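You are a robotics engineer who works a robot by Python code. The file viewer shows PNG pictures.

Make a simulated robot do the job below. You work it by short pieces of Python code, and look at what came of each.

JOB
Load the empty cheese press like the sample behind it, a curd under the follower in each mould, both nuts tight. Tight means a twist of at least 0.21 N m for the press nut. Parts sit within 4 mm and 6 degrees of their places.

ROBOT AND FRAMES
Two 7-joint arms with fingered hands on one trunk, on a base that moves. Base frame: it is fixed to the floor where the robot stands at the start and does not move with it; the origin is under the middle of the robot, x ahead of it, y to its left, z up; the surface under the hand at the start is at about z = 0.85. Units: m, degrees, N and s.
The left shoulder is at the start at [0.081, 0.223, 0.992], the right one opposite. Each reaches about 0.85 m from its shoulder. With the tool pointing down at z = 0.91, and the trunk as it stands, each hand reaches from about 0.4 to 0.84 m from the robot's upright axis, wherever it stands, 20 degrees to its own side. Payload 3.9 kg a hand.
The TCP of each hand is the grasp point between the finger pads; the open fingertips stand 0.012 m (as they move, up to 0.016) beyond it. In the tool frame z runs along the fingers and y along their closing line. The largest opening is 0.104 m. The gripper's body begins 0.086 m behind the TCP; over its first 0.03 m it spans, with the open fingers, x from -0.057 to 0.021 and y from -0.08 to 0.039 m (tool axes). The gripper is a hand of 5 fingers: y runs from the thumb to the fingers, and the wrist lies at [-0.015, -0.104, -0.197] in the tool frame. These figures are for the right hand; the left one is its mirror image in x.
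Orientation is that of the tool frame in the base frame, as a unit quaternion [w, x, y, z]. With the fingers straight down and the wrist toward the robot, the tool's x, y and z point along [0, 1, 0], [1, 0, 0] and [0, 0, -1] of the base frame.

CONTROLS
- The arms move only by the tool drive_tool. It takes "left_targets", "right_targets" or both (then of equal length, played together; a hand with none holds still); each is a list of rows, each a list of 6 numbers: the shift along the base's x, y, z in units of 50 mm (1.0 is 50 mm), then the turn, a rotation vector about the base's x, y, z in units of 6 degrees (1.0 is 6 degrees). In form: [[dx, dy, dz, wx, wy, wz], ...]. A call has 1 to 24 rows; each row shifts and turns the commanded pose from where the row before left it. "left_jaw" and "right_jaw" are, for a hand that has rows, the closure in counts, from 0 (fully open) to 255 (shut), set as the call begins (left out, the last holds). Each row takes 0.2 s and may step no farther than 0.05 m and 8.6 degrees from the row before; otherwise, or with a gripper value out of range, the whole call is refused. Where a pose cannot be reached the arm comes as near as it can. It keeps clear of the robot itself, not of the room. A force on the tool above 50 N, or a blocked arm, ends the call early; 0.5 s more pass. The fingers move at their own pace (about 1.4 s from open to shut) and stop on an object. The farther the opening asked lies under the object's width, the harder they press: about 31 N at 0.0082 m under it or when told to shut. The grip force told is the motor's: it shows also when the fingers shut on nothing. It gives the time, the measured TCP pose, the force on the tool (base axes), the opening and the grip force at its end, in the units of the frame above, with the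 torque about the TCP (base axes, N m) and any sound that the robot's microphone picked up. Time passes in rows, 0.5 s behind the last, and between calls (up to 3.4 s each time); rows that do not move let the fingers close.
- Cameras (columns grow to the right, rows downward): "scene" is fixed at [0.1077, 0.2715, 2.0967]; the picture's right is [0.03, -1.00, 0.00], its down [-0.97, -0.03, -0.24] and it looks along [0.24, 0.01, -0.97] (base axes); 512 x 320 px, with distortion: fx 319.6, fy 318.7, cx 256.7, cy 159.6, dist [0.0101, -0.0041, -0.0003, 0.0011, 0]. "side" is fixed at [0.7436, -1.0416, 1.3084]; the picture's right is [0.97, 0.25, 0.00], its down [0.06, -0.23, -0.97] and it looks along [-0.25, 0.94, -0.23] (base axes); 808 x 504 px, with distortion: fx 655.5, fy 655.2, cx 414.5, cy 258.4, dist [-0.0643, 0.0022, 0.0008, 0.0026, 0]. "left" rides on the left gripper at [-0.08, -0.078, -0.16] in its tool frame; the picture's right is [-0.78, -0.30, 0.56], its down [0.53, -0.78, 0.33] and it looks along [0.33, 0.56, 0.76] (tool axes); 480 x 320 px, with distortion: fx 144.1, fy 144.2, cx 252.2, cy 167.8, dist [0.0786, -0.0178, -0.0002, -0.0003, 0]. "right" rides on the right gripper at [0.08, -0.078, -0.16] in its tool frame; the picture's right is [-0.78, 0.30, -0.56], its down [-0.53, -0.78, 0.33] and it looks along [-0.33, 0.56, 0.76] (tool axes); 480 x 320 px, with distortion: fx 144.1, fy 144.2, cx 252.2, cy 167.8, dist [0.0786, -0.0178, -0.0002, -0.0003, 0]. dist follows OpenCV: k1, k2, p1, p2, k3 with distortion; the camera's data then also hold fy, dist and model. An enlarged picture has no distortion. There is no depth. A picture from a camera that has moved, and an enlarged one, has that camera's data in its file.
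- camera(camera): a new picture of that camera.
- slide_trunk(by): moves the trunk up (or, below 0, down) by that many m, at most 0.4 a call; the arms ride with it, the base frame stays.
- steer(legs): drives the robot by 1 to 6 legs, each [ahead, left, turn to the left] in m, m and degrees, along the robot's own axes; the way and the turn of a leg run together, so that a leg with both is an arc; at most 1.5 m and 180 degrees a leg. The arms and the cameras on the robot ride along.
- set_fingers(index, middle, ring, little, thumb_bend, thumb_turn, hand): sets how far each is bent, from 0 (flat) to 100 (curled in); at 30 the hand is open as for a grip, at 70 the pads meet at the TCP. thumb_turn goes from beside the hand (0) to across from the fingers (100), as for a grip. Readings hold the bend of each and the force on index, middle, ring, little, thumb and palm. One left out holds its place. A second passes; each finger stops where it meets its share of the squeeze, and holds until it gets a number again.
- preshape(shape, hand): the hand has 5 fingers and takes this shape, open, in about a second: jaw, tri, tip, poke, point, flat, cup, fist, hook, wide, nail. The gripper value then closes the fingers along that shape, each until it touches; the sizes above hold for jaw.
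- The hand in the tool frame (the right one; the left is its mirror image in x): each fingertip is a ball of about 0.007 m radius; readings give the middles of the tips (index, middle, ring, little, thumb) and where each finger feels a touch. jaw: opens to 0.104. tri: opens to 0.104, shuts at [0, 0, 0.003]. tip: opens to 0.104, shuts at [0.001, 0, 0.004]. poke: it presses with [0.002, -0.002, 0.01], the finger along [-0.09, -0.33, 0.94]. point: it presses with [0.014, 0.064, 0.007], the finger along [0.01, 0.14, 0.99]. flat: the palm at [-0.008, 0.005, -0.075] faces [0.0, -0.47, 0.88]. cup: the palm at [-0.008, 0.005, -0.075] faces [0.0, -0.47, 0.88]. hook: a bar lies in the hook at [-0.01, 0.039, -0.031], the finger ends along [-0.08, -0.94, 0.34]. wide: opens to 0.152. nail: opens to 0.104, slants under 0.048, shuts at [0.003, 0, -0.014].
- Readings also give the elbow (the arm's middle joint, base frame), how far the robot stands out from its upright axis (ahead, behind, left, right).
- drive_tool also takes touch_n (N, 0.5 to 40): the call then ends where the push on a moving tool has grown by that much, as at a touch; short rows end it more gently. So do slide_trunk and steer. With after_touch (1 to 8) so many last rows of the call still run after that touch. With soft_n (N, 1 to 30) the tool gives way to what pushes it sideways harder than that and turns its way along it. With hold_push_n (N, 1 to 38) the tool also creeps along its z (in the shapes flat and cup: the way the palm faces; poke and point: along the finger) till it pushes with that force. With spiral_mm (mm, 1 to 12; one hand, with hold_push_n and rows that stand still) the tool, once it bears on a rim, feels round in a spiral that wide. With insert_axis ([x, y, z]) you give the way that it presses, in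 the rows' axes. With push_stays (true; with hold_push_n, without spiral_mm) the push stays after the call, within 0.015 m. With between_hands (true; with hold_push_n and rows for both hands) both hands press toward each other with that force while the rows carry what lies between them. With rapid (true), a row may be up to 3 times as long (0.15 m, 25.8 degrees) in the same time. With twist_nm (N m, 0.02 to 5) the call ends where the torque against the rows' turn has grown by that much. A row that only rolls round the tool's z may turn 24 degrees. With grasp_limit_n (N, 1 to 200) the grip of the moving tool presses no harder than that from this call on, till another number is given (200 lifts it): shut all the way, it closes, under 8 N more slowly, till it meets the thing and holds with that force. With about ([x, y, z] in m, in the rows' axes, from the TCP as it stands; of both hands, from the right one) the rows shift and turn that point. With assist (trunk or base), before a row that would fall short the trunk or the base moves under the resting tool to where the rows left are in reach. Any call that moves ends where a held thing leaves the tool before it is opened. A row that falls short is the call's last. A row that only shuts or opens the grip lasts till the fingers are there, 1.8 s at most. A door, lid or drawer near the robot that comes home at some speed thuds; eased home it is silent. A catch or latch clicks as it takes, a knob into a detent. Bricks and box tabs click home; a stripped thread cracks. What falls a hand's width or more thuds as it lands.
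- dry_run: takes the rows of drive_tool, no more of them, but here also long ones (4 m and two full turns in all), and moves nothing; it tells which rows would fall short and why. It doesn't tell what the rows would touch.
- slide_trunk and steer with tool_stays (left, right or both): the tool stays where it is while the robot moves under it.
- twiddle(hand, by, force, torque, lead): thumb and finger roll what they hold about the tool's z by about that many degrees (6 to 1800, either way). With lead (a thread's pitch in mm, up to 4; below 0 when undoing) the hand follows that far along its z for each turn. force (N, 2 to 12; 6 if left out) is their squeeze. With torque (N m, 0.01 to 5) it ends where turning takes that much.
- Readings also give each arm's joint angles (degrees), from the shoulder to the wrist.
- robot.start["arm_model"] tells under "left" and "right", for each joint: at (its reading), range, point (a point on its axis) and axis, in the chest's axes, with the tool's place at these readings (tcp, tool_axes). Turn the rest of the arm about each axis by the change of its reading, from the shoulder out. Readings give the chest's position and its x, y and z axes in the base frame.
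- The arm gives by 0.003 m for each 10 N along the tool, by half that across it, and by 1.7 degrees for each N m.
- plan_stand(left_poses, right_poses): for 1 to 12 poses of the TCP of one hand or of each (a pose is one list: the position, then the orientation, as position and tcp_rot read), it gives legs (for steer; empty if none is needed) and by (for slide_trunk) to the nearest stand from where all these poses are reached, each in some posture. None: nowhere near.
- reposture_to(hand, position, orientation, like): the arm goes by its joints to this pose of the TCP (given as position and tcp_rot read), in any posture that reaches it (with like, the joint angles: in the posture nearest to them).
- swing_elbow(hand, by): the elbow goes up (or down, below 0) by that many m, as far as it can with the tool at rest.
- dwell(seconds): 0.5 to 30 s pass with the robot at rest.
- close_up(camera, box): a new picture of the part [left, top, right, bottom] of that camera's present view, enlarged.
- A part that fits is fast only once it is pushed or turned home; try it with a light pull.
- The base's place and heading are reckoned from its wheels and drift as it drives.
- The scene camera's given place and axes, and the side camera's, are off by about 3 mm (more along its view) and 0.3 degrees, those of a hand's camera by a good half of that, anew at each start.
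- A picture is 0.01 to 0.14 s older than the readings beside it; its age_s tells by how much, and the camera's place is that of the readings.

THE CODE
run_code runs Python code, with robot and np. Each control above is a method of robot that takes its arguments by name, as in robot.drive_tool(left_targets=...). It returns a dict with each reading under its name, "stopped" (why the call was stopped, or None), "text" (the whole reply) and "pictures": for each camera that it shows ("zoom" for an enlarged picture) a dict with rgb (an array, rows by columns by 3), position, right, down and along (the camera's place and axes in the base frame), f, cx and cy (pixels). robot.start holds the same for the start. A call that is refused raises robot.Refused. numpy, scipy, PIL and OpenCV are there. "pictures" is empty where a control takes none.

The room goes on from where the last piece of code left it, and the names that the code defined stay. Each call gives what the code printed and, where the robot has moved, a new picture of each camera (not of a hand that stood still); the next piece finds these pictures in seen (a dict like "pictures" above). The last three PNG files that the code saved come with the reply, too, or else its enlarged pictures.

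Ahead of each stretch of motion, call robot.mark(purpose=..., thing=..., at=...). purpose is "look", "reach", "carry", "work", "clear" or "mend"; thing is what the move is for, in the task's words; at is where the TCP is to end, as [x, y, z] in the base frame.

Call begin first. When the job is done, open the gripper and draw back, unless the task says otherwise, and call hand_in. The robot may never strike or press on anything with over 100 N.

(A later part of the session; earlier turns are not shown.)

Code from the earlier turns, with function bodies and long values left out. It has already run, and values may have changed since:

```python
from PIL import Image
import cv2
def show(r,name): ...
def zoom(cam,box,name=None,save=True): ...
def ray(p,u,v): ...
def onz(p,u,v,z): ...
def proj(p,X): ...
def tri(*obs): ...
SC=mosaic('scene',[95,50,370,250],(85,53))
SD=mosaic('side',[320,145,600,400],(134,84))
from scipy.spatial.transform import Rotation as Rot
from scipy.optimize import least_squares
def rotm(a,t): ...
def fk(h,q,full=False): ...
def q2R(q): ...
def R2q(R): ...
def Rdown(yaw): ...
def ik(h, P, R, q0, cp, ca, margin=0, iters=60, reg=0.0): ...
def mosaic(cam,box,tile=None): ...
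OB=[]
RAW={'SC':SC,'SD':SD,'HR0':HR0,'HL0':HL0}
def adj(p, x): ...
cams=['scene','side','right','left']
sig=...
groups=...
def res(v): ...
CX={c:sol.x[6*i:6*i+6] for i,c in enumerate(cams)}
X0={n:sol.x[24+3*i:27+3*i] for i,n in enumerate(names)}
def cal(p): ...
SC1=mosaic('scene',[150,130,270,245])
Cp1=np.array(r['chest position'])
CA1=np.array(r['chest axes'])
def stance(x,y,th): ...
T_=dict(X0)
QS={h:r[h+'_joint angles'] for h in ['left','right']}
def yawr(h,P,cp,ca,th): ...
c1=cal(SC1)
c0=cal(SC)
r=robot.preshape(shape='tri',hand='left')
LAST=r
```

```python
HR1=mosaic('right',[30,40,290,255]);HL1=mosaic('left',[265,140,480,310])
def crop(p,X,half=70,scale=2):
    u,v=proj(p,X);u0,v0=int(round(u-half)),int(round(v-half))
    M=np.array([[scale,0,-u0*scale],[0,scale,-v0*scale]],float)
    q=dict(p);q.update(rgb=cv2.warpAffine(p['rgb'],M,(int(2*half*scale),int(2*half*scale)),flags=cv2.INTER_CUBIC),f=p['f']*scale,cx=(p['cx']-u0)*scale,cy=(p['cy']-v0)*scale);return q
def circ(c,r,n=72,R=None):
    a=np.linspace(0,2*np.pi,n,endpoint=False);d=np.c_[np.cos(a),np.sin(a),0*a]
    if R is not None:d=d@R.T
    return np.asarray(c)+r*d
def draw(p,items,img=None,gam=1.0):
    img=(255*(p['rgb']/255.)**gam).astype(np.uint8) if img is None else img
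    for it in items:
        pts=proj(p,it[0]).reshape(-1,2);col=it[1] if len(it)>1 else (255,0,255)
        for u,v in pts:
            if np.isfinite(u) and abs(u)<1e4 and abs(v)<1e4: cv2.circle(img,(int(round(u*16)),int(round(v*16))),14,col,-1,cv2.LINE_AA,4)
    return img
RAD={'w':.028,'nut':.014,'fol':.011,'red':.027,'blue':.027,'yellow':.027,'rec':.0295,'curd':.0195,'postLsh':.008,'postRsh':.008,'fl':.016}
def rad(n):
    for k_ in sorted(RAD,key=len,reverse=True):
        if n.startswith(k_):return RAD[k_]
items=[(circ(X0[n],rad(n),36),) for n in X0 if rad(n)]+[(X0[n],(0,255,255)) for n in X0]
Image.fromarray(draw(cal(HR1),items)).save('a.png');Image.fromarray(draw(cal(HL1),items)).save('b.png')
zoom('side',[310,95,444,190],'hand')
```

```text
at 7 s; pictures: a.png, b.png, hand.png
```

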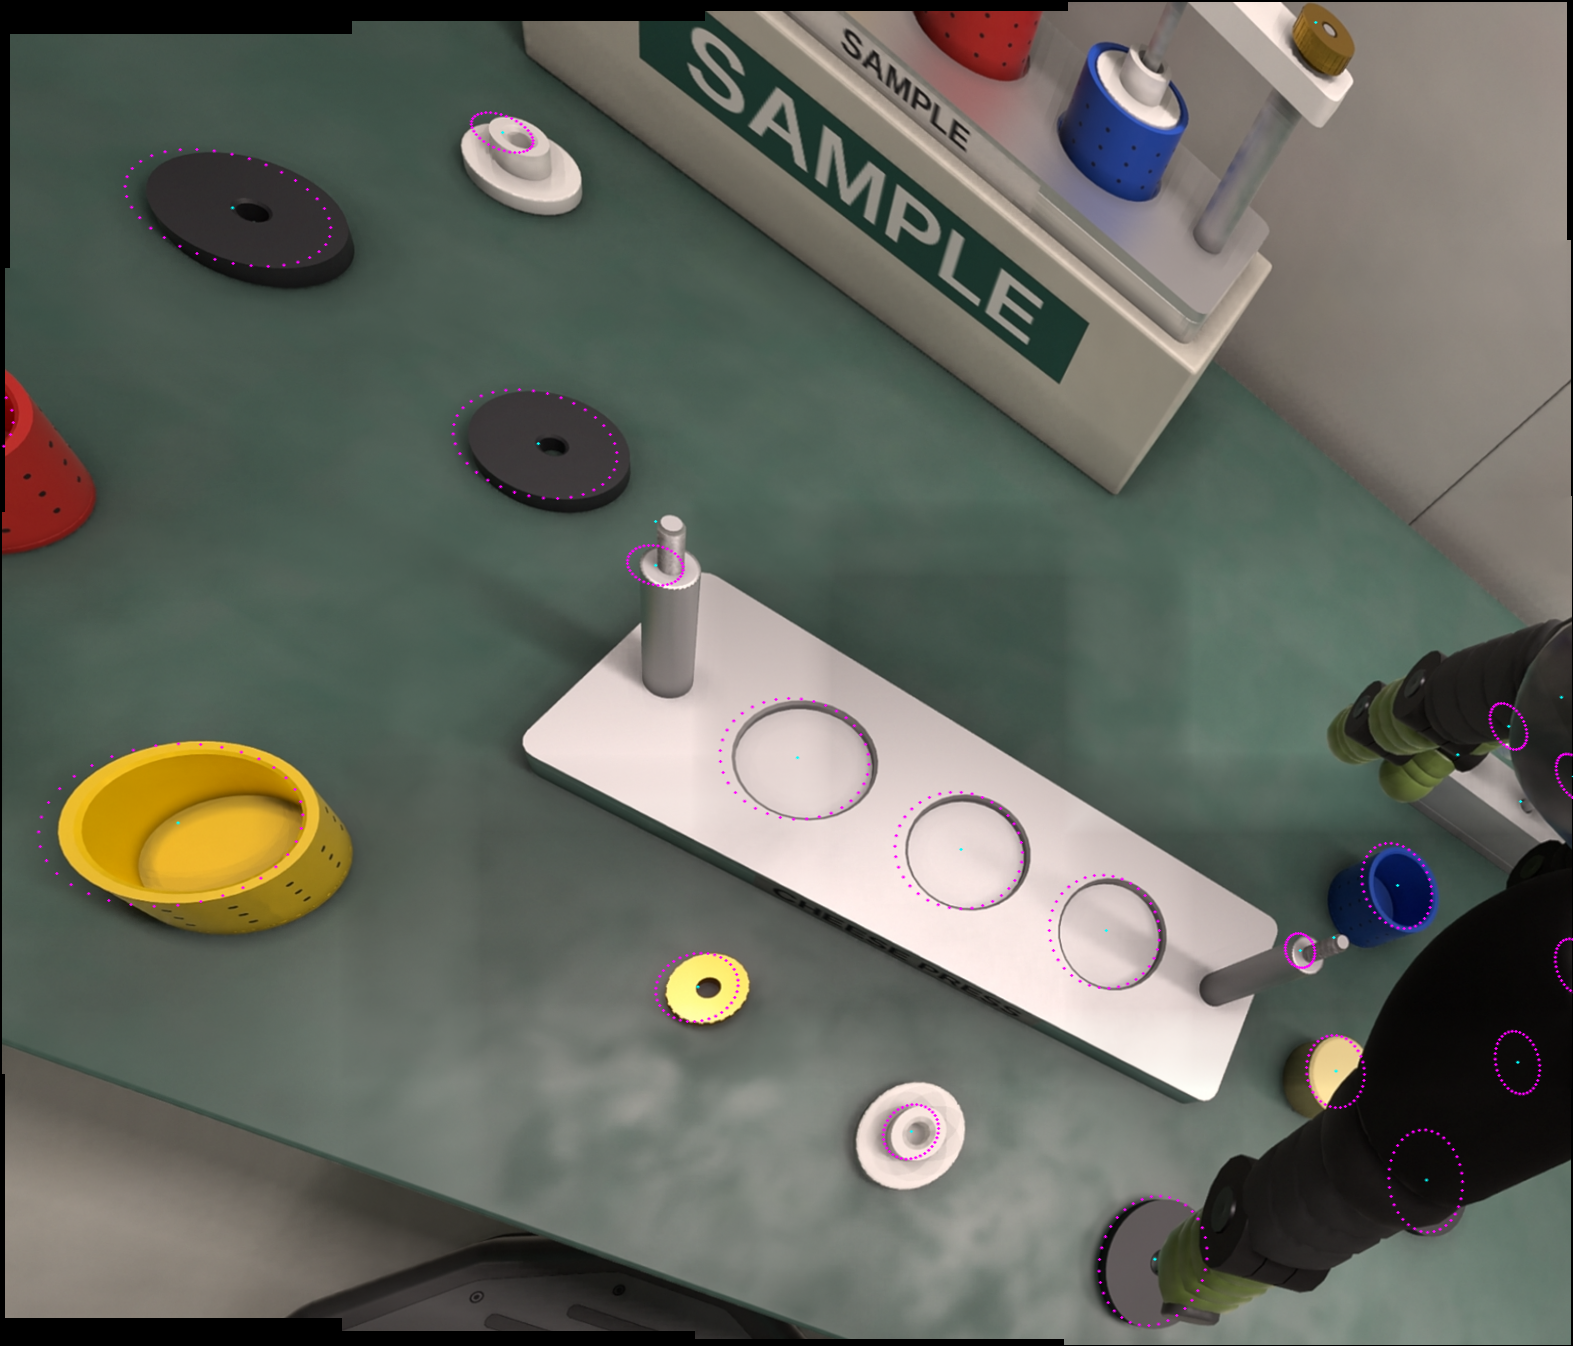

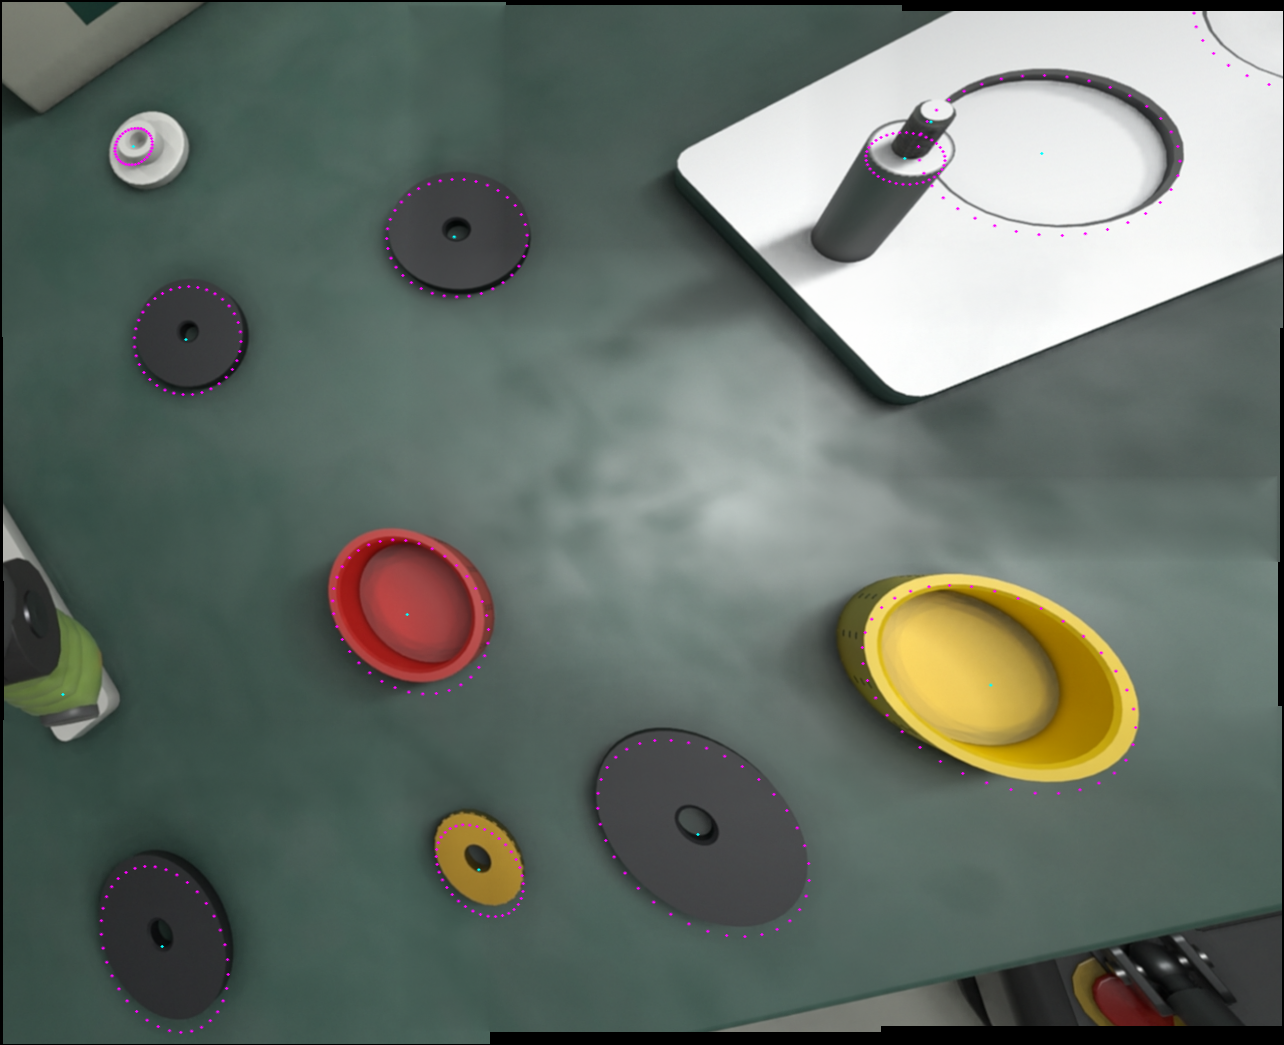

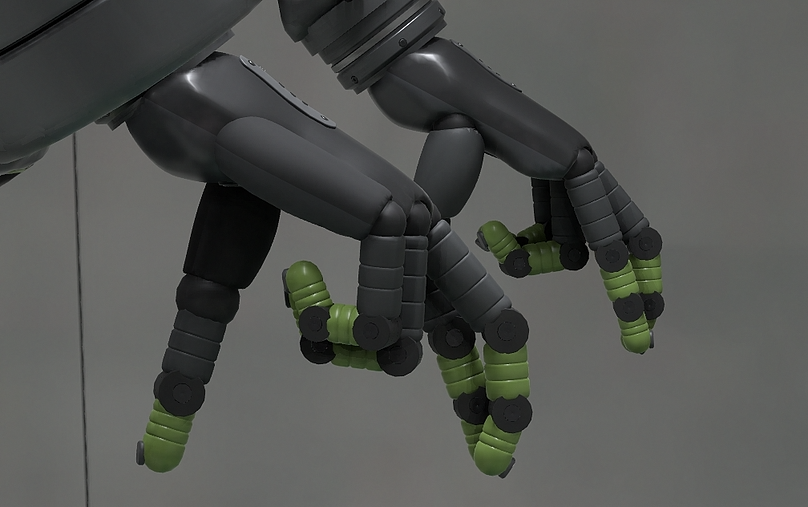

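```python
RAW.update(HR1=HR1,HL1=HL1,SC1=SC1)
for n,a in {'w4':(253,210),'w3':(553,446),'fol2':(516,138),'postL':(671.5,523),'postLsh':(671,568),'nut1':(708,987.5),'fol1':(918,1133),'postR':(1342,941.5),'snutR':(1330,29.5)}.items():OB.append(('HR1',n,a,1.5))
for n,a in {'w4':(188.5,331),'w3':(456.5,229),'fol2':(138.5,138),'postL':(937,110),'nut2':(477.5,858),'w6':(696.5,825),'w5':(161,934)}.items():OB.append(('HL1',n,a,1.5))
OB+= [('SC1','w6',(362,564.5),1.),('SC1','w3',(344,215),1.),('SC1','postL',(512.5,225),1.),('SC1','fol2',(137,86),1.)]
groups[0].append('w6')
EP={'HR0':0,'HL0':0,'HR1':1,'HL1':1}
def se2(d):
    return rotm(np.array([0,0,1.]),d[2]),np.array([d[0],d[1],0])
def toW(p,d):
    # d: robot frame = Rz*world + t
    R,t=se2(d);q=dict(p);q.update(position=R.T@(np.array(p['position'])-t),right=R.T@p['right'],down=R.T@p['down'],along=R.T@p['along']);return q
def BA():
    global CX,DS,X0
    names=sorted({o[1] for o in OB});ne=max(EP.values())+1;o0=24+3*ne
    hv=sorted(EP);o1=o0+3*len(names)
    def res(v):
        cx={c:v[6*i:6*i+6] for i,c in enumerate(cams)};X={n:v[o0+3*i:o0+3+3*i] for i,n in enumerate(names)}
        ds=v[24:o0].reshape(-1,3);dv=v[o1:].reshape(-1,6)
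        pc={n:(toW(adj(p,cx[p['cam']]+dv[hv.index(n)]),ds[EP[n]]) if n in EP else adj(p,cx[p['cam']])) for n,p in RAW.items()}
        r=[(proj(pc[im],X[n])-a)/s for im,n,a,s in OB]
        r+=[cx[c]/sig[c] for c in cams];r.append(ds[0]/np.array([.0007,.0007,.001]));r.append((ds[1:]/.02).ravel())
        r.append((dv/np.array([.0003]*3+[.001]*3)).ravel())
        for g in groups:
            z=np.array([X[n][2] for n in g]);r.append((z-z.mean())/.0002)
        for a,b in [('postL','postLsh'),('postR','postRsh')]: r.append((X[a]-X[b])[:2]/.0002)
        return np.concatenate(r)
    v0=np.r_[np.concatenate([CX[c] for c in cams]),np.zeros(3*ne),np.concatenate([X0[n] for n in names]),np.zeros(6*len(hv))]
    sol=least_squares(res,v0,loss='soft_l1',x_scale=0.001,max_nfev=40)
    CX={c:sol.x[6*i:6*i+6] for i,c in enumerate(cams)};DS=sol.x[24:o0].reshape(-1,3)
    X0.update({n:sol.x[o0+3*i:o0+3+3*i] for i,n in enumerate(names)})
    for c in cams:print(c,CX[c][:3]*1000,np.degrees(CX[c][3:]))
    print('DS',DS*[1000,1000,57.3]);print((sol.x[o1:].reshape(-1,6)*([1000]*3+[57.3]*3)).round(2))
    r=res(sol.x)[:2*len(OB)].reshape(-1,2);print('rms',r.std())
    for o,e in zip(OB,r):
        if np.abs(e).max()>1.5:print(o,e)
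BA()
for n in sorted(X0):print(n,X0[n],end=' | ')
```

```text
scene [-0.4752 -0.7572  2.0573] [ 0.121   0.0978 -0.056 ]
side [-0.3315 -0.7779 -2.3021] [-0.0788  0.0396  0.0392]
right [-1.2299  0.7831 -0.9038] [-0.0314 -0.1128 -0.065 ]
left [ 0.126  -1.7537  0.3602] [ 0.0125 -0.0959 -0.0443]
DS [[ 0.0365 -0.0061 -0.005 ]
 [ 0.6113 -0.4725 -0.3766]]
[[-0.07  0.    0.04 -0.02 -0.03  0.01]
 [ 0.07 -0.04 -0.02  0.02  0.02 -0.01]
 [ 0.1   0.03 -0.09  0.    0.02  0.  ]
 [-0.14 -0.01  0.06 -0.   -0.03 -0.01]]
rms 0.3835159166572738
('HR1', 'fol2', (516, 138), 1.5) [ 2.3087 -0.3211]
bar0 [0.4321 0.8492 0.8646] | bar1 [0.38   0.8141 0.8645] | bar2 [0.3123 0.7678 0.8646] | bar3 [0.245  0.721  0.8647] | bar4 [0.1932 0.6855 0.8647] | blue [0.5876 0.0451 0.896 ] | curd1 [ 0.4804 -0.0014  0.8816] | curd2 [ 0.5849 -0.0971  0.8816] | curd3 [ 0.6795 -0.0977  0.8816] | fl1 [0.6977 0.0737 0.9503] | fl2 [0.7192 0.0176 0.9503] | fl3 [ 0.7406 -0.0384  0.9503] | fol1 [0.3086 0.1341 0.8749] | fol2 [0.4664 0.6172 0.8749] | fol3 [0.5606 0.78   0.875 ] | hole1 [0.6978 0.0734 0.9003] | hole2 [0.7194 0.0169 0.9004] | hole3 [ 0.7406 -0.039   0.9004] | nut1 [0.2893 0.2366 0.8646] | nut2 [0.1436 0.5183 0.8646] | pl1 [0.6974 0.0737 0.9959] | pl2 [0.7193 0.0178 0.9959] | pl3 [ 0.7406 -0.0383  0.9959] | postL [0.3546 0.3545 0.9965] | postLsh [0.3546 0.3544 0.9684] | postR [0.4583 0.0836 0.9964] | postRsh [0.4583 0.0836 0.9684] | recL [0.377  0.2954 0.874 ] | recM [0.4061 0.219  0.874 ] | recR [0.4353 0.1424 0.874 ] | red [0.2311 0.5205 0.8958] | snutR [0.688  0.4073 1.1168] | splL [0.607  0.6198 1.1684] | splM [0.6361 0.5428 1.1683] | splR [0.6654 0.4664 1.1684] | w1 [0.3498 0.0071 0.8625] | w2 [ 0.4904 -0.0962  0.8625] | w3 [0.387  0.4755 0.8625] | w4 [0.3575 0.6052 0.8625] | w5 [0.0999 0.6472 0.8625] |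 w6 [0.1618 0.4479 0.8625] | yellow [0.214  0.3665 0.8958] |
at 7 s; pictures: none, as the robot has not moved
```

```python
from scipy.spatial.transform import Slerp
D=DS[1].copy();ZT=0.8505
def calw(p):
    q=cal(p);return toW(q,D) if p['cam'] in('left','right') else q
def pose(h,r=None):
    r=r or LAST;R,t=se2(D);return R.T@(np.array(r[h+'_position'])-t),R.T@q2R(r[h+'_tcp_rot'])
def tips(h,r=None):
    r=r or LAST;P,R=pose(h,r);return P+np.array(r[h+'_fingertips'])@R.T
def yawof(R):return np.degrees(np.arctan2(R[1,1],R[0,1]))
def mkpath(start,wps,vmax=.042,wmax=7.,acc=.016,vend=None,blend=.05,n=None):
    # wps: list of (P,R); returns poses per 0.2 s row; corners rounded
    Ps=[np.array(start[0],float)]+[np.array(w[0],float) for w in wps];Rs=[start[1]]
    for w in wps:Rs.append(w[1])
    L=np.array([max(np.linalg.norm(Ps[i+1]-Ps[i]),1e-5) for i in range(len(wps))]);cum=np.r_[0,np.cumsum(L)]
    known=[i for i,R in enumerate(Rs) if R is not None]
    sl=Slerp(cum[known],Rot.from_matrix([Rs[i] for i in known]))
    s=np.linspace(0,cum[-1],600);P=np.c_[[np.interp(s,cum,[p[j] for p in Ps]) for j in range(3)]].T
    for i in range(1,len(Ps)-1):
        b1=min(blend,L[i-1]*(.75 if i==1 else .5));b2=min(blend,L[i]*(.75 if i==len(Ps)-2 else .5))
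        a=Ps[i]+(Ps[i-1]-Ps[i])*b1/L[i-1];c=Ps[i]+(Ps[i+1]-Ps[i])*b2/L[i]
        m=(s>cum[i]-b1)&(s<cum[i]+b2);t=((s[m]-cum[i]+b1)/(b1+b2))[:,None]
        P[m]=(1-t)**2*a+2*t*(1-t)*Ps[i]+t*t*c
    RR=sl(s);dp=np.linalg.norm(np.diff(P,axis=0),axis=1);da=np.degrees((RR[1:]*RR[:-1].inv()).magnitude())
    ds=np.maximum(np.maximum(dp,da*vmax/wmax),1e-9);u=np.r_[0,np.cumsum(ds)]
    v=np.minimum(vmax,np.minimum(np.sqrt(2*acc*(u+1e-4)),np.sqrt(2*(vend or acc*.6)*(u[-1]-u+1e-4))))
    T=np.r_[0,np.cumsum(ds/((v[1:]+v[:-1])/2))];N=n or max(1,int(np.ceil(T[-1])))
    si=np.interp(np.arange(1,N+1)/N*T[-1],T,s);si[-1]=s[-1]
    return [(np.array([np.interp(x,s,P[:,j]) for j in range(3)]),sl(x).as_matrix()) for x in si]
def torows(start,poses):
    Rz,_=se2(D);rows=[];p0,r0=start
    for p,R in poses:
        rows.append([float(x) for x in np.r_[Rz@(p-p0)/.05,Rz@np.degrees(Rot.from_matrix(R@r0.T).as_rotvec())/6]]);p0,r0=p,R
    return rows
def hand_spheres(h,w):
    s=[(0,-w,.006,.008),(0,-w+.002,-.012,.009),(0,-(w+.04)/2,-.035,.01),(-.005,-.04,-.06,.016),(-.005,-.035,-.085,.018)]
    for x in(.009,-.009):s+=[(x,w,.006,.008),(x,w+.007,-.012,.009),(x,w+.008,-.04,.009),(x,.033,-.082,.011)]
    s+=[(-.027,.024,-.033,.009),(-.027,-.004,-.035,.008),(-.025,-.007,-.052,.009),(-.046,.018,-.042,.009),(-.042,-.003,-.044,.008),(-.038,-.008,-.06,.009),(-.046,.02,-.08,.011)]
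    for x in(-.04,-.018,.005):
        for t in(0,.33,.66,1):s.append((x,.015-.065*t,-.09-.03*t,.017))
    s+=[(-.015,-.075,-.15,.035),(-.015,-.104,-.197,.055),(.08,-.078,-.17,.028)]
    s=np.array(s)
    if h=='left':s[:,0]*=-1
    return s
UN=np.array([np.cos(np.radians(20.95)),np.sin(np.radians(20.95)),0]);UL=np.array([-UN[1],UN[0],0]);UZ=np.array([0,0,1.])
OBS={}
for n in X0:
    x=X0[n]
    if n in('red','blue','yellow'):OBS[n]=(x[0],x[1],.027,x[2])
    elif n.startswith('curd'):OBS[n]=(x[0],x[1],.0215,x[2])
    elif n[0]=='w':OBS[n]=(x[0],x[1],.028,x[2])
    elif n.startswith('fol'):OBS[n]=(x[0],x[1],.022,x[2])
    elif n.startswith('nut'):OBS[n]=(x[0],x[1],.014,x[2])
    elif n in('postL','postR','pl1','pl2','pl3'):OBS[n]=(x[0],x[1],.004,x[2])
    elif n.endswith('sh'):OBS[n]=(x[0],x[1],.008,x[2])
    elif n.startswith('fl'):OBS[n]=(x[0],x[1],.016,x[2])
    elif n.startswith('spl'):OBS[n]=(x[0],x[1],.028,x[2])
SMID=X0['splM'].copy()
BOX={'sbox':(SMID,.062,.18,.995),'sbar':(SMID,.028,.162,1.117),'base':(X0['recM'],.05,.162,.874),'rack':(X0['hole2'],.018,.078,.9004),'table':(X0['recM'],1,2,ZT)}
def clearance(h,poses,w,held=None,skip=(),start=None):
    sp=hand_spheres(h,w);out={}
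    if start is not None:poses=[start]+list(poses)
    pp=[]
    for a,b in zip(poses[:-1],poses[1:]):
        for t in(.33,.66,1):pp.append((a[0]+(b[0]-a[0])*t,b[1]))
    for i,(P,R) in enumerate(pp):
        c=P+sp[:,:3]@R.T;rr=sp[:,3]
        if held is not None:
            hp=P+np.asarray(held)@R.T;c=np.vstack([c,hp]);rr=np.r_[rr,np.zeros(len(hp))]
        for n,(x,y,r_,z) in OBS.items():
            if n in skip:continue
            a=np.hypot(c[:,0]-x,c[:,1]-y)-r_;b=c[:,2]-z
            d=np.hypot(np.maximum(a,0),np.maximum(b,0))+np.minimum(np.maximum(a,b),0)-rr
            if d.min()<out.get(n,(9,))[0]:out[n]=(round(float(d.min()),4),i//3,int(d.argmin()))
        for n,(m,hn,hl_,z) in BOX.items():
            if n in skip:continue
            q=np.c_[np.abs((c-m)@UN)-hn,np.abs((c-m)@UL)-hl_,c[:,2]-z]
            d=np.linalg.norm(np.maximum(q,0),axis=1)+np.minimum(q.max(1),0)-rr
            if d.min()<out.get(n,(9,))[0]:out[n]=(round(float(d.min()),4),i//3,int(d.argmin()))
    return sorted(out.items(),key=lambda x:x[1][0])[:4]
def status(h,r=None):
    r=r or LAST;P,R=pose(h,r)
    print(h,'t',r['time_s'],'stop',r['stopped'],'P',P,'yaw %.1f'%yawof(R),'z',R[:,2].round(3),'F',r[h+'_contact_force'],'T',r[h+'_ft_torque'],'w',r[h+'_grip_width'],'g',r[h+'_grasp_force'],r[h+'_finger forces'])
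    print('  q',r[h+'_joint angles'],'elbow',r[h+'_elbow'],'tips',[r[h+'_fingertips'][i] for i in(0,1,4)])
    for l in r['text'].split('\n'):
        if not l.startswith(('left_','right_','time_s','trunk t','robot x','stands','chest')) or 'mean' in l or 'touch' in l:print('  ',l)
def mark(purpose,thing,P):
    R,t=se2(D);robot.mark(purpose=purpose,thing=thing,at=[round(float(x),4) for x in R@np.asarray(P)+t])
def drive(h,poses,jaw=None,start=None,quiet=False,**kw):
    global LAST
    rows=torows(start or pose(h),poses);a={h+'_targets':rows}
    if jaw is not None:a[h+'_jaw']=int(jaw)
    LAST=robot.drive_tool(**a,**kw)
    if not quiet or LAST['stopped']:
        status(h);print('  err mm',((pose(h)[0]-poses[-1][0])*1000).round(1))
    return LAST
def dry(h,poses):
    t=robot.dry_run(**{h+'_targets':torows(pose(h),poses)})['text'];print('dry',len(poses),t[:400])
def jawfor(w):return int(np.clip(255*(1-w/.103),0,255))
h='left';tg=np.r_[X0['red'][:2],0.925]
pp=mkpath(pose(h),[(tg+[0,0,.05],Rdown(10)),(tg,Rdown(10))])
dry(h,pp);print(clearance(h,pp,.047))
for q in [[(np.r_[X0['red'][:2],0.893],Rdown(10)),(np.r_[X0['red'][:2],1.06],Rdown(10)),(np.r_[X0['recM'][:2],1.06],Rdown(-5)),(np.r_[X0['recM'][:2],.91],Rdown(-5))],
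          [(np.r_[X0['yellow'][:2],1.0],Rdown(-19)),(np.r_[X0['yellow'][:2],0.893],Rdown(-19)),(np.r_[X0['recL'][:2],.91],Rdown(-19))]]:
    dry(h,q)
```

```text
dry 10 every row is in reach
left fingertips at the last pose, as now bent (base frame): [[0.294, 0.519, 0.923], [0.292, 0.536, 0.922], [0.223, 0.541, 0.977], [0.22, 0.552, 0.981], [0.177, 0.508, 0.924]]
[('red', (0.0226, 8, 0)), ('nut2', (0.0531, 8, 0)), ('table', (0.0605, 8, 0)), ('w6', (0.0615, 8, 0))]
dry 4 every row is in reach
left fingertips at the last pose, as now bent (base frame): [[0.465, 0.202, 0.908], [0.468, 0.218, 0.907], [0.402, 0.241, 0.962], [0.403, 0.252, 0.966], [0.349, 0.221, 0.909]]
dry 3 every row is in reach
left fingertips at the last pose, as now bent (base frame): [[0.431, 0.265, 0.908], [0.438, 0.28, 0.907], [0.38, 0.318, 0.962], [0.383, 0.328, 0.966], [0.324, 0.311, 0.909]]
at 7 s; pictures: scene, side
```

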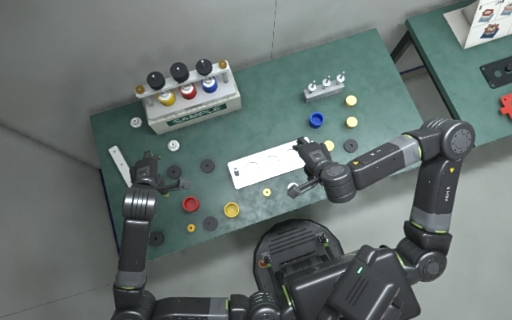

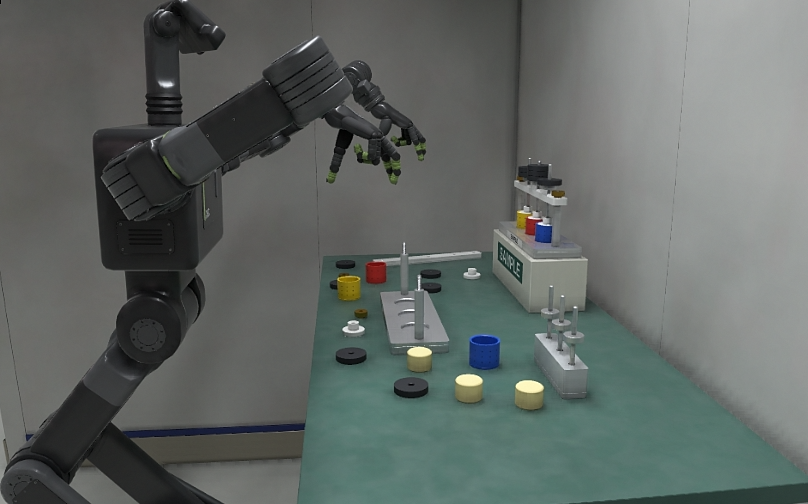

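```python
h='right';tg=np.r_[X0['blue'][:2],0.92]
pp=mkpath(pose(h),[(np.r_[(tg-0.01*UN)[:2],1.06],Rdown(58)),(tg,Rdown(58))],blend=.1)
dry(h,pp);print(clearance(h,pp,.047))
mark('reach','blue mould',np.r_[X0['blue'][:2],0.893])
drive(h,pp,jaw=jawfor(.078))
```

```text
dry 13 every row is in reach
right fingertips at the last pose, as now bent (base frame): [[0.613, 0.093, 0.918], [0.627, 0.084, 0.917], [0.606, 0.02, 0.976], [0.615, 0.013, 0.982], [0.556, -0.011, 0.919]]
[('blue', (0.0189, 11, 0)), ('rack', (0.0483, 11, 9)), ('fl1', (0.0484, 11, 16)), ('pl1', (0.0553, 11, 19))]
right t 10.1 stop None P [0.5876 0.0437 0.9197] yaw 57.9 z [ 0.001 -0.002 -1.   ] F [-0.6, -0.3, -0.3] T [-0.01, -0.01, 0.0] w 0.0807 g 0.1 [0.0, 0.0, 0.1, 0.0, 0.0, 0.1]
  q [83.4, 47.8, -89.8, 86.7, 82.7, -46.7, 3.0] elbow [0.3715, -0.3082, 1.1527] tips [[0.0096, 0.0473, 0.0033], [-0.0091, 0.0468, 0.0046], [0.0008, -0.0483, 0.0027]]
   right joints allow a turn about the tool's z of: [170.0, -80.0]
  err mm [ 0.  -1.4 -0.3]
at 10 s; pictures: scene, right, side
```

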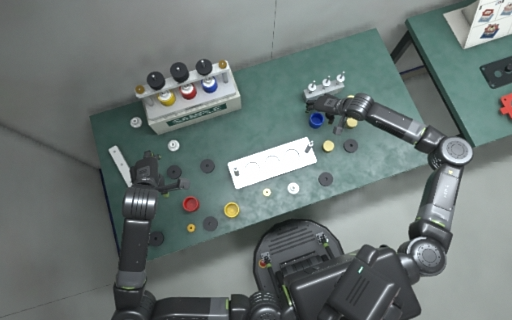

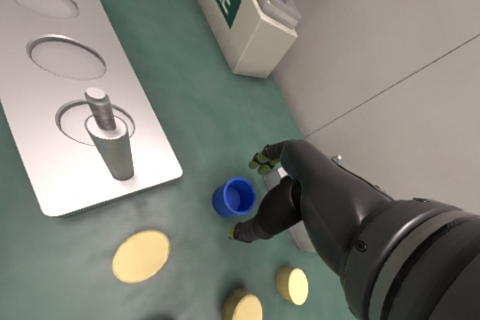

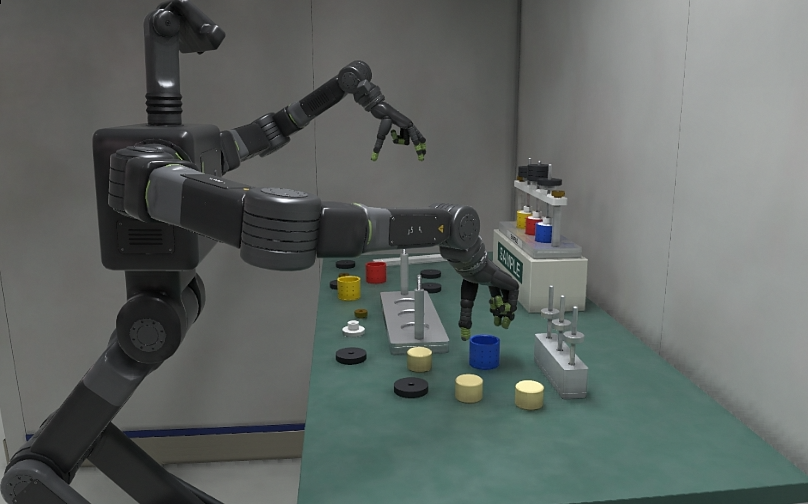

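```python
def rawpix(cam,X):
    p=robot.camera(camera=cam)['pictures'][cam];return p
def look(cam,X,half=.05,zp=None):
    # enlarged, calibrated picture round world point X
    p=robot.camera(camera=cam)['pictures'][cam];p=dict(p);p['cam']=cam;c=calw(p)
    d=np.asarray(X)-c['position'];z=d@c['along'];x=d@c['right']/z;y=d@c['down']/z
    k1,k2={'scene':(.0101,-.0041),'side':(-.0643,.0022)}.get(cam,(.0786,-.0178));r2=x*x+y*y;s=1+k1*r2+k2*r2*r2
    u=p['cx']+p['f']*x*s;v=p['cy']+p['f']*y*s;hh=half*p['f']/z
    m=mosaic(cam,[u-hh,v-hh,u+hh,v+hh]);c=calw(m);c['raw']=m
    return c
def sph(p,c,r,n=24):
    d=c-p['position'];d/=np.linalg.norm(d);a=np.cross(d,[0.1,0.2,1]);a/=np.linalg.norm(a);b=np.cross(d,a)
    t=np.linspace(0,2*np.pi,n,endpoint=False);return c+r*(np.outer(np.cos(t),a)+np.outer(np.sin(t),b))
def panel(imgs,name='a.png'):
    H=max(i.shape[0] for i in imgs);Image.fromarray(np.hstack([np.pad(i,((0,H-i.shape[0]),(0,4),(0,0))) for i in imgs])).save(name)
def cropw(p,X,half,size=600):
    z=(np.asarray(X)-p['position'])@p['along'];hp=half*p['f']/z;return crop(p,X,hp,size/2/hp)
HR2=mosaic('right',[40,30,320,290])
items=[(circ(X0[n],rad(n),36),) for n in X0 if rad(n)]+[(X0[n],(0,255,255)) for n in X0]
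c=calw(HR2);Image.fromarray(draw(c,items+[(sph(c,t,.007),(255,0,0)) for t in tips('right')])).save('b.png')
s=cropw(look('side',pose('right')[0],.06),pose('right')[0],.06,800)
panel([draw(s,items+[(sph(s,t,.007),(255,0,0)) for t in tips('right')])])
```

```text
at 10 s; pictures: b.png, a.png
```

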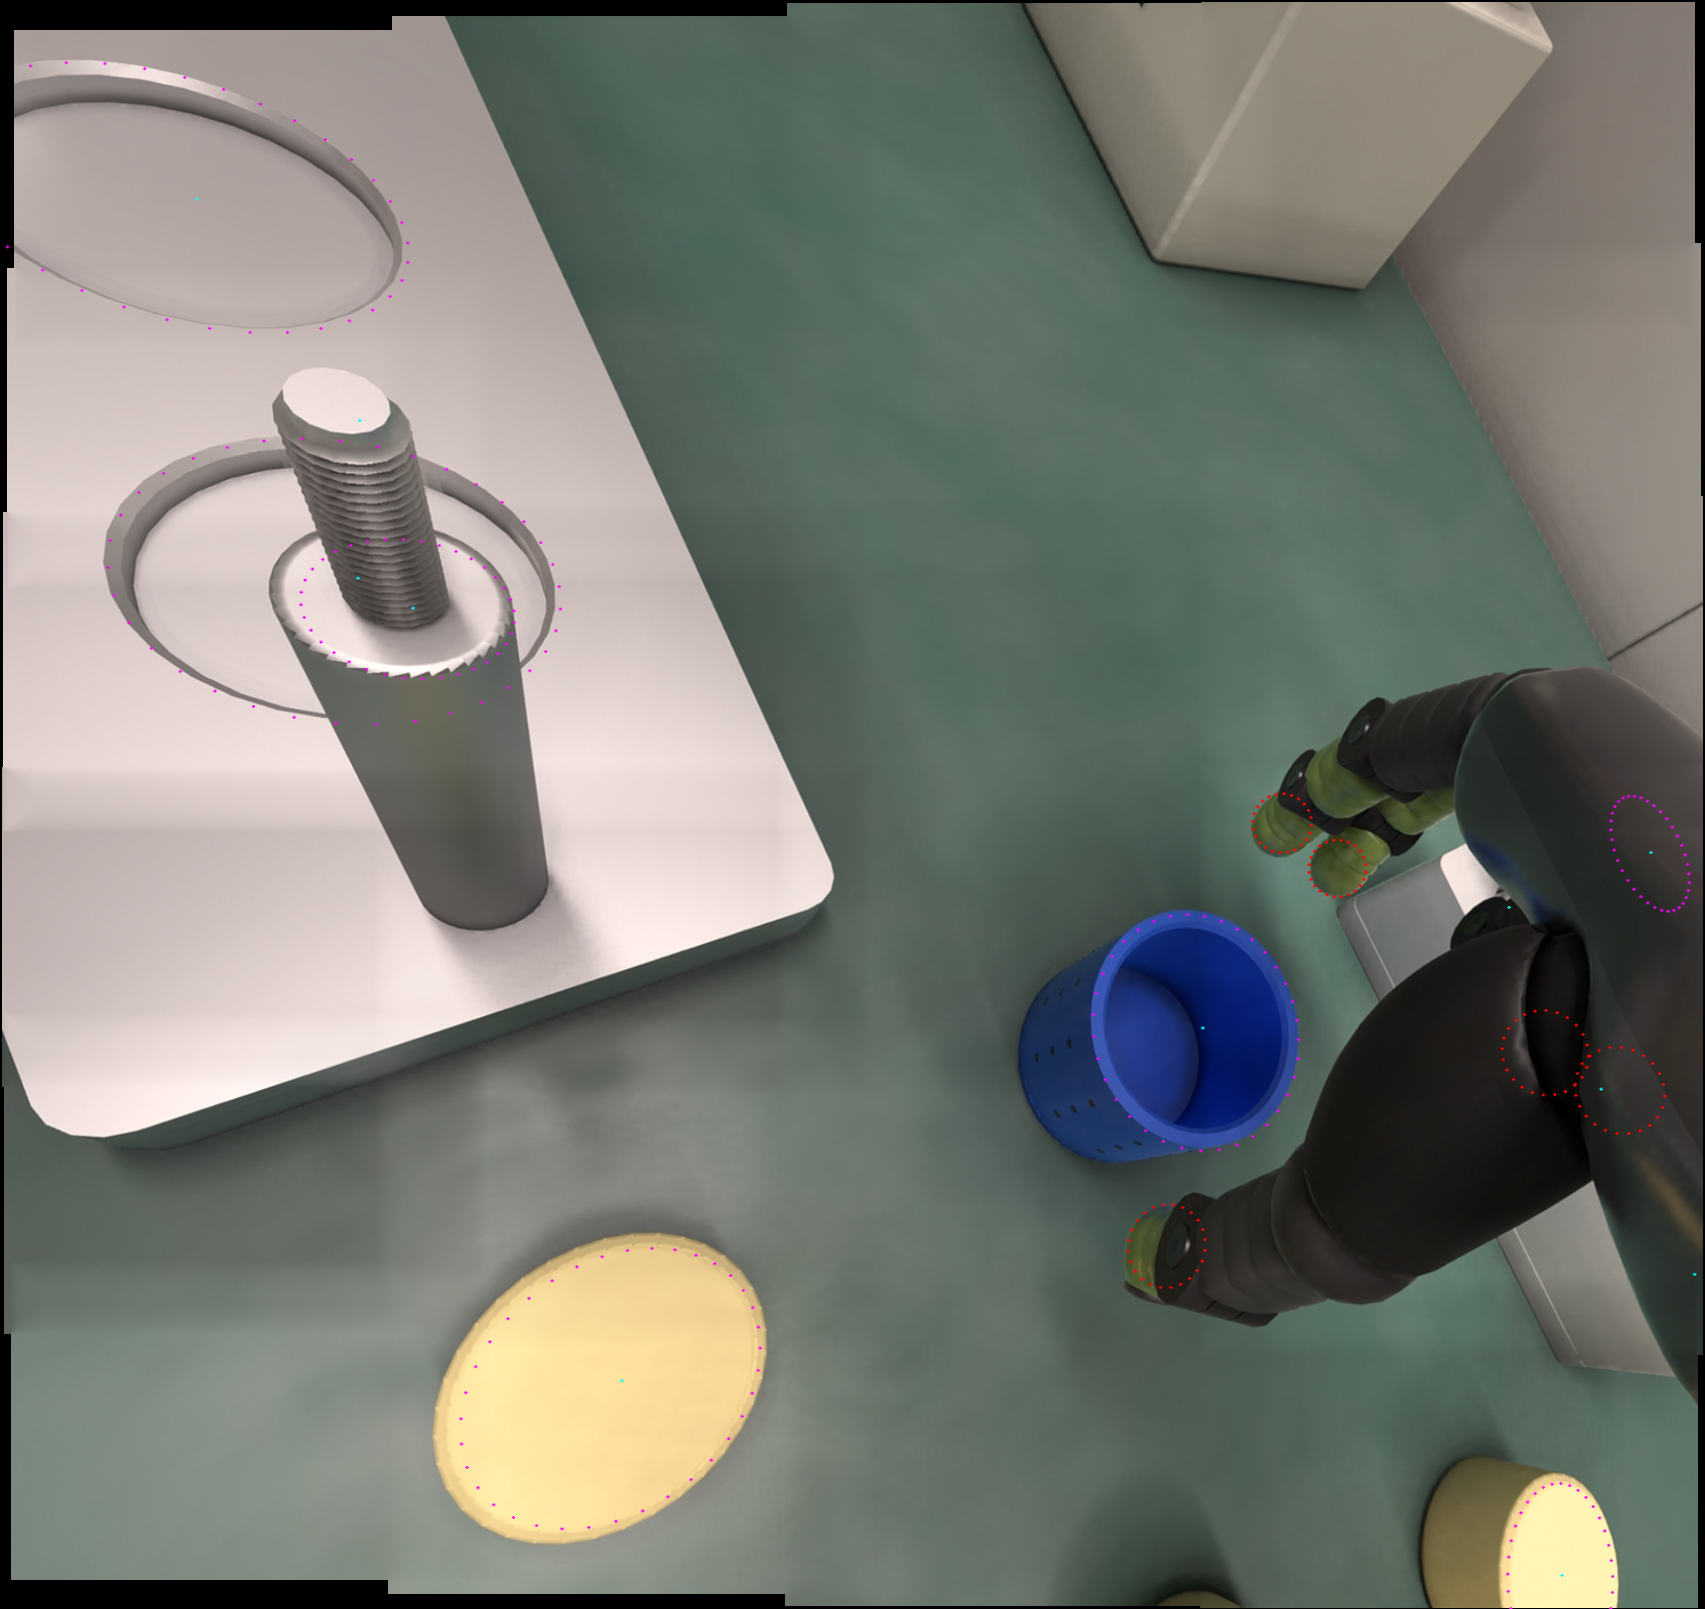

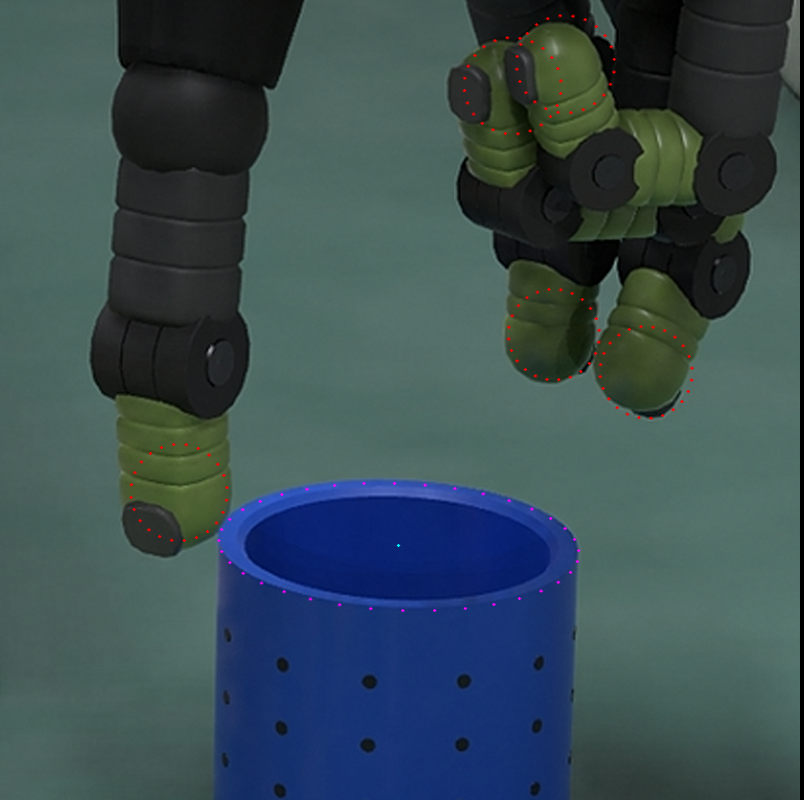

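```python
from scipy.ndimage import map_coordinates
from scipy.optimize import minimize
def grads(p,sg):
    key=('g',sg)
    if key not in p or p.get(('id',sg))!=id(p['rgb']):
        im=np.sqrt(p['rgb'].astype(np.float32)+4)*16
        im=cv2.GaussianBlur(im,(0,0),sg)
        p[key]=(cv2.Sobel(im,cv2.CV_32F,1,0,ksize=3)/8*sg,cv2.Sobel(im,cv2.CV_32F,0,1,ksize=3)/8*sg);p[('id',sg)]=id(p['rgb'])
    return p[key]
def feats(p,model,c,R=None):
    # model items: ('c',r,z,mode) mode: all/front/back ; ('s',r,z0,z1) ; ('l',a,b)
    R=np.eye(3) if R is None else R;v=R.T@(p['position']-c);a0=np.arctan2(v[1],v[0]);dist=np.hypot(v[0],v[1]);Ps=[];Ts=[]
    for m in model:
        if m[0]=='c':
            r_=m[1];lim=np.arccos(min(r_/max(dist,1e-6),1));n=int(np.clip(r_*2500,20,60))
            a={'all':np.linspace(0,2*np.pi,n,endpoint=False),'front':a0+np.linspace(-lim,lim,n//2),'back':a0+np.linspace(lim,2*np.pi-lim,n//2)}[m[3]]
            Ps.append(np.c_[r_*np.cos(a),r_*np.sin(a),0*a+m[2]]);Ts.append(np.c_[-np.sin(a),np.cos(a),0*a])
        elif m[0]=='s':
            r_=m[1];lim=np.arccos(min(r_/max(dist,1e-6),1));z=np.linspace(m[2],m[3],int(np.clip(abs(m[3]-m[2])*700,5,20)))
            for a in(a0-lim,a0+lim):
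                Ps.append(np.c_[0*z+r_*np.cos(a),0*z+r_*np.sin(a),z]);Ts.append(np.tile([0,0,1.],(len(z),1)))
        elif m[0]=='l':
            a,b=np.array(m[1],float),np.array(m[2],float);t=np.linspace(0,1,m[3] if len(m)>3 else 20)[:,None]
            Ps.append(a+(b-a)*t);Ts.append(np.tile((b-a)/np.linalg.norm(b-a),(len(t),1)))
    return c+np.vstack(Ps)@R.T,np.vstack(Ts)@R.T
def escore(p,P,T,sg,cap=12):
    u=proj(p,P);t=proj(p,P+T*1e-4)-u;t/=np.linalg.norm(t,axis=1)[:,None]+1e-12;gx,gy=grads(p,sg)
    mx=u[:,0].astype(np.float32)[None];my=u[:,1].astype(np.float32)[None]
    a=cv2.remap(gx,mx,my,cv2.INTER_LINEAR)[0];b=cv2.remap(gy,mx,my,cv2.INTER_LINEAR)[0]
    gn=np.linalg.norm(a*-t[:,1:2]+b*t[:,0:1],axis=1);gt=np.linalg.norm(a*t[:,0:1]+b*t[:,1:2],axis=1)
    return np.log1p(np.maximum(gn-gt,0)/2.).mean()
def fit(pics,model,c0,R=None,rng=.003,fixz=False,tilt=False,models=None):
    c0=np.array(c0,float);R=np.eye(3) if R is None else R;ms=models or [model]*len(pics)
    FT=[feats(p,m,c0,R) for p,m in zip(pics,ms)]
    def f(x,sg):
        d=np.r_[x[0],x[1],0 if fixz else x[2]]*1e-3;s=0
        Q=Rot.from_rotvec([x[3]/30,x[4]/30,0]).as_matrix() if len(x)>3 else np.eye(3)
        for p,(P,T) in zip(pics,FT):s+=escore(p,c0+d+(P-c0)@Q.T,T@Q.T,sg)
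        return -s
    g=np.arange(-rng*1e3,rng*1e3+.01,.75);gz=[0] if fixz else g
    cand=sorted([(f(np.array([a,b,c_]),3.),a,b,c_) for a in g for b in g for c_ in gz])[:4];best=None
    for cd in cand:
        x=np.array(cd[1:]+((0,0) if tilt else ()),float)
        for sg in(3.,1.6):
            o=minimize(f,x,args=(sg,),method='Nelder-Mead',options=dict(initial_simplex=np.vstack([x,x+.4*np.eye(len(x))]),xatol=.02,fatol=1e-4));x=o.x
        if best is None or o.fun<best[0]:best=(o.fun,x)
    x=best[1];Q=Rot.from_rotvec([x[3]/30,x[4]/30,0]).as_matrix() if tilt else np.eye(3)
    return c0+np.r_[x[0],x[1],0 if fixz else x[2]]*1e-3,Q@R,-best[0]/len(pics)
def ov(p,model,c,R=None,col=(255,0,255)):return (feats(p,model,np.asarray(c),R)[0],col)
# origin of each model: the middle of its top face
MOD={'mould':[('c',.027,0,'all'),('c',.0226,-.0012,'all'),('s',.027,0,-.045),('c',.027,-.0453,'front')],
'curd':[('c',.0215,-.0018,'all'),('s',.0215,-.002,-.029),('c',.0215,-.0295,'front')],
'fol':[('c',.011,0,'all'),('c',.005,-.002,'all'),('s',.011,0,-.016),('c',.011,-.0162,'front'),('c',.022,-.0162,'all'),('s',.022,-.016,-.024),('c',.022,-.0238,'front')],
'w':[('c',.028,0,'all'),('c',.006,0,'all'),('s',.028,0,-.012),('c',.028,-.012,'front')],
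'nut':[('c',.014,0,'all'),('c',.0042,0,'all'),('s',.014,0,-.01),('c',.014,-.01,'front')],
'pl':[('s',.004,-.002,-.045),('c',.016,-.0458,'all'),('s',.016,-.046,-.0535),('c',.016,-.0535,'front'),('s',.004,-.06,-.092)],
'post':[('c',.003,0,'all'),('s',.004,-.002,-.027),('c',.009,-.029,'all'),('s',.009,-.03,-.12),('c',.009,-.1225,'front')],
'rec':[('c',.0292,0,'all')]}
sd=cal(SD);ims=[]
for n,m,hf,dz in [('blue','mould',.036,-.022),('curd2','curd',.03,-.015),('fol1','fol',.028,-.012),('w2','w',.032,-.006),('nut1','nut',.018,-.007),('pl3','pl',.055,-.05),('postR','post',.07,-.06),('recR','rec',.035,0)]:
    q=cropw(sd,X0[n]+[0,0,dz],hf,480);ims.append(draw(q,[ov(q,MOD[m],X0[n])],gam=.7))
Image.fromarray(np.vstack([np.hstack([i[:478,:478] for i in ims[:4]]),np.hstack([i[:478,:478] for i in ims[4:]])])).save('a.png')
```

```text
at 10 s; pictures: a.png
```

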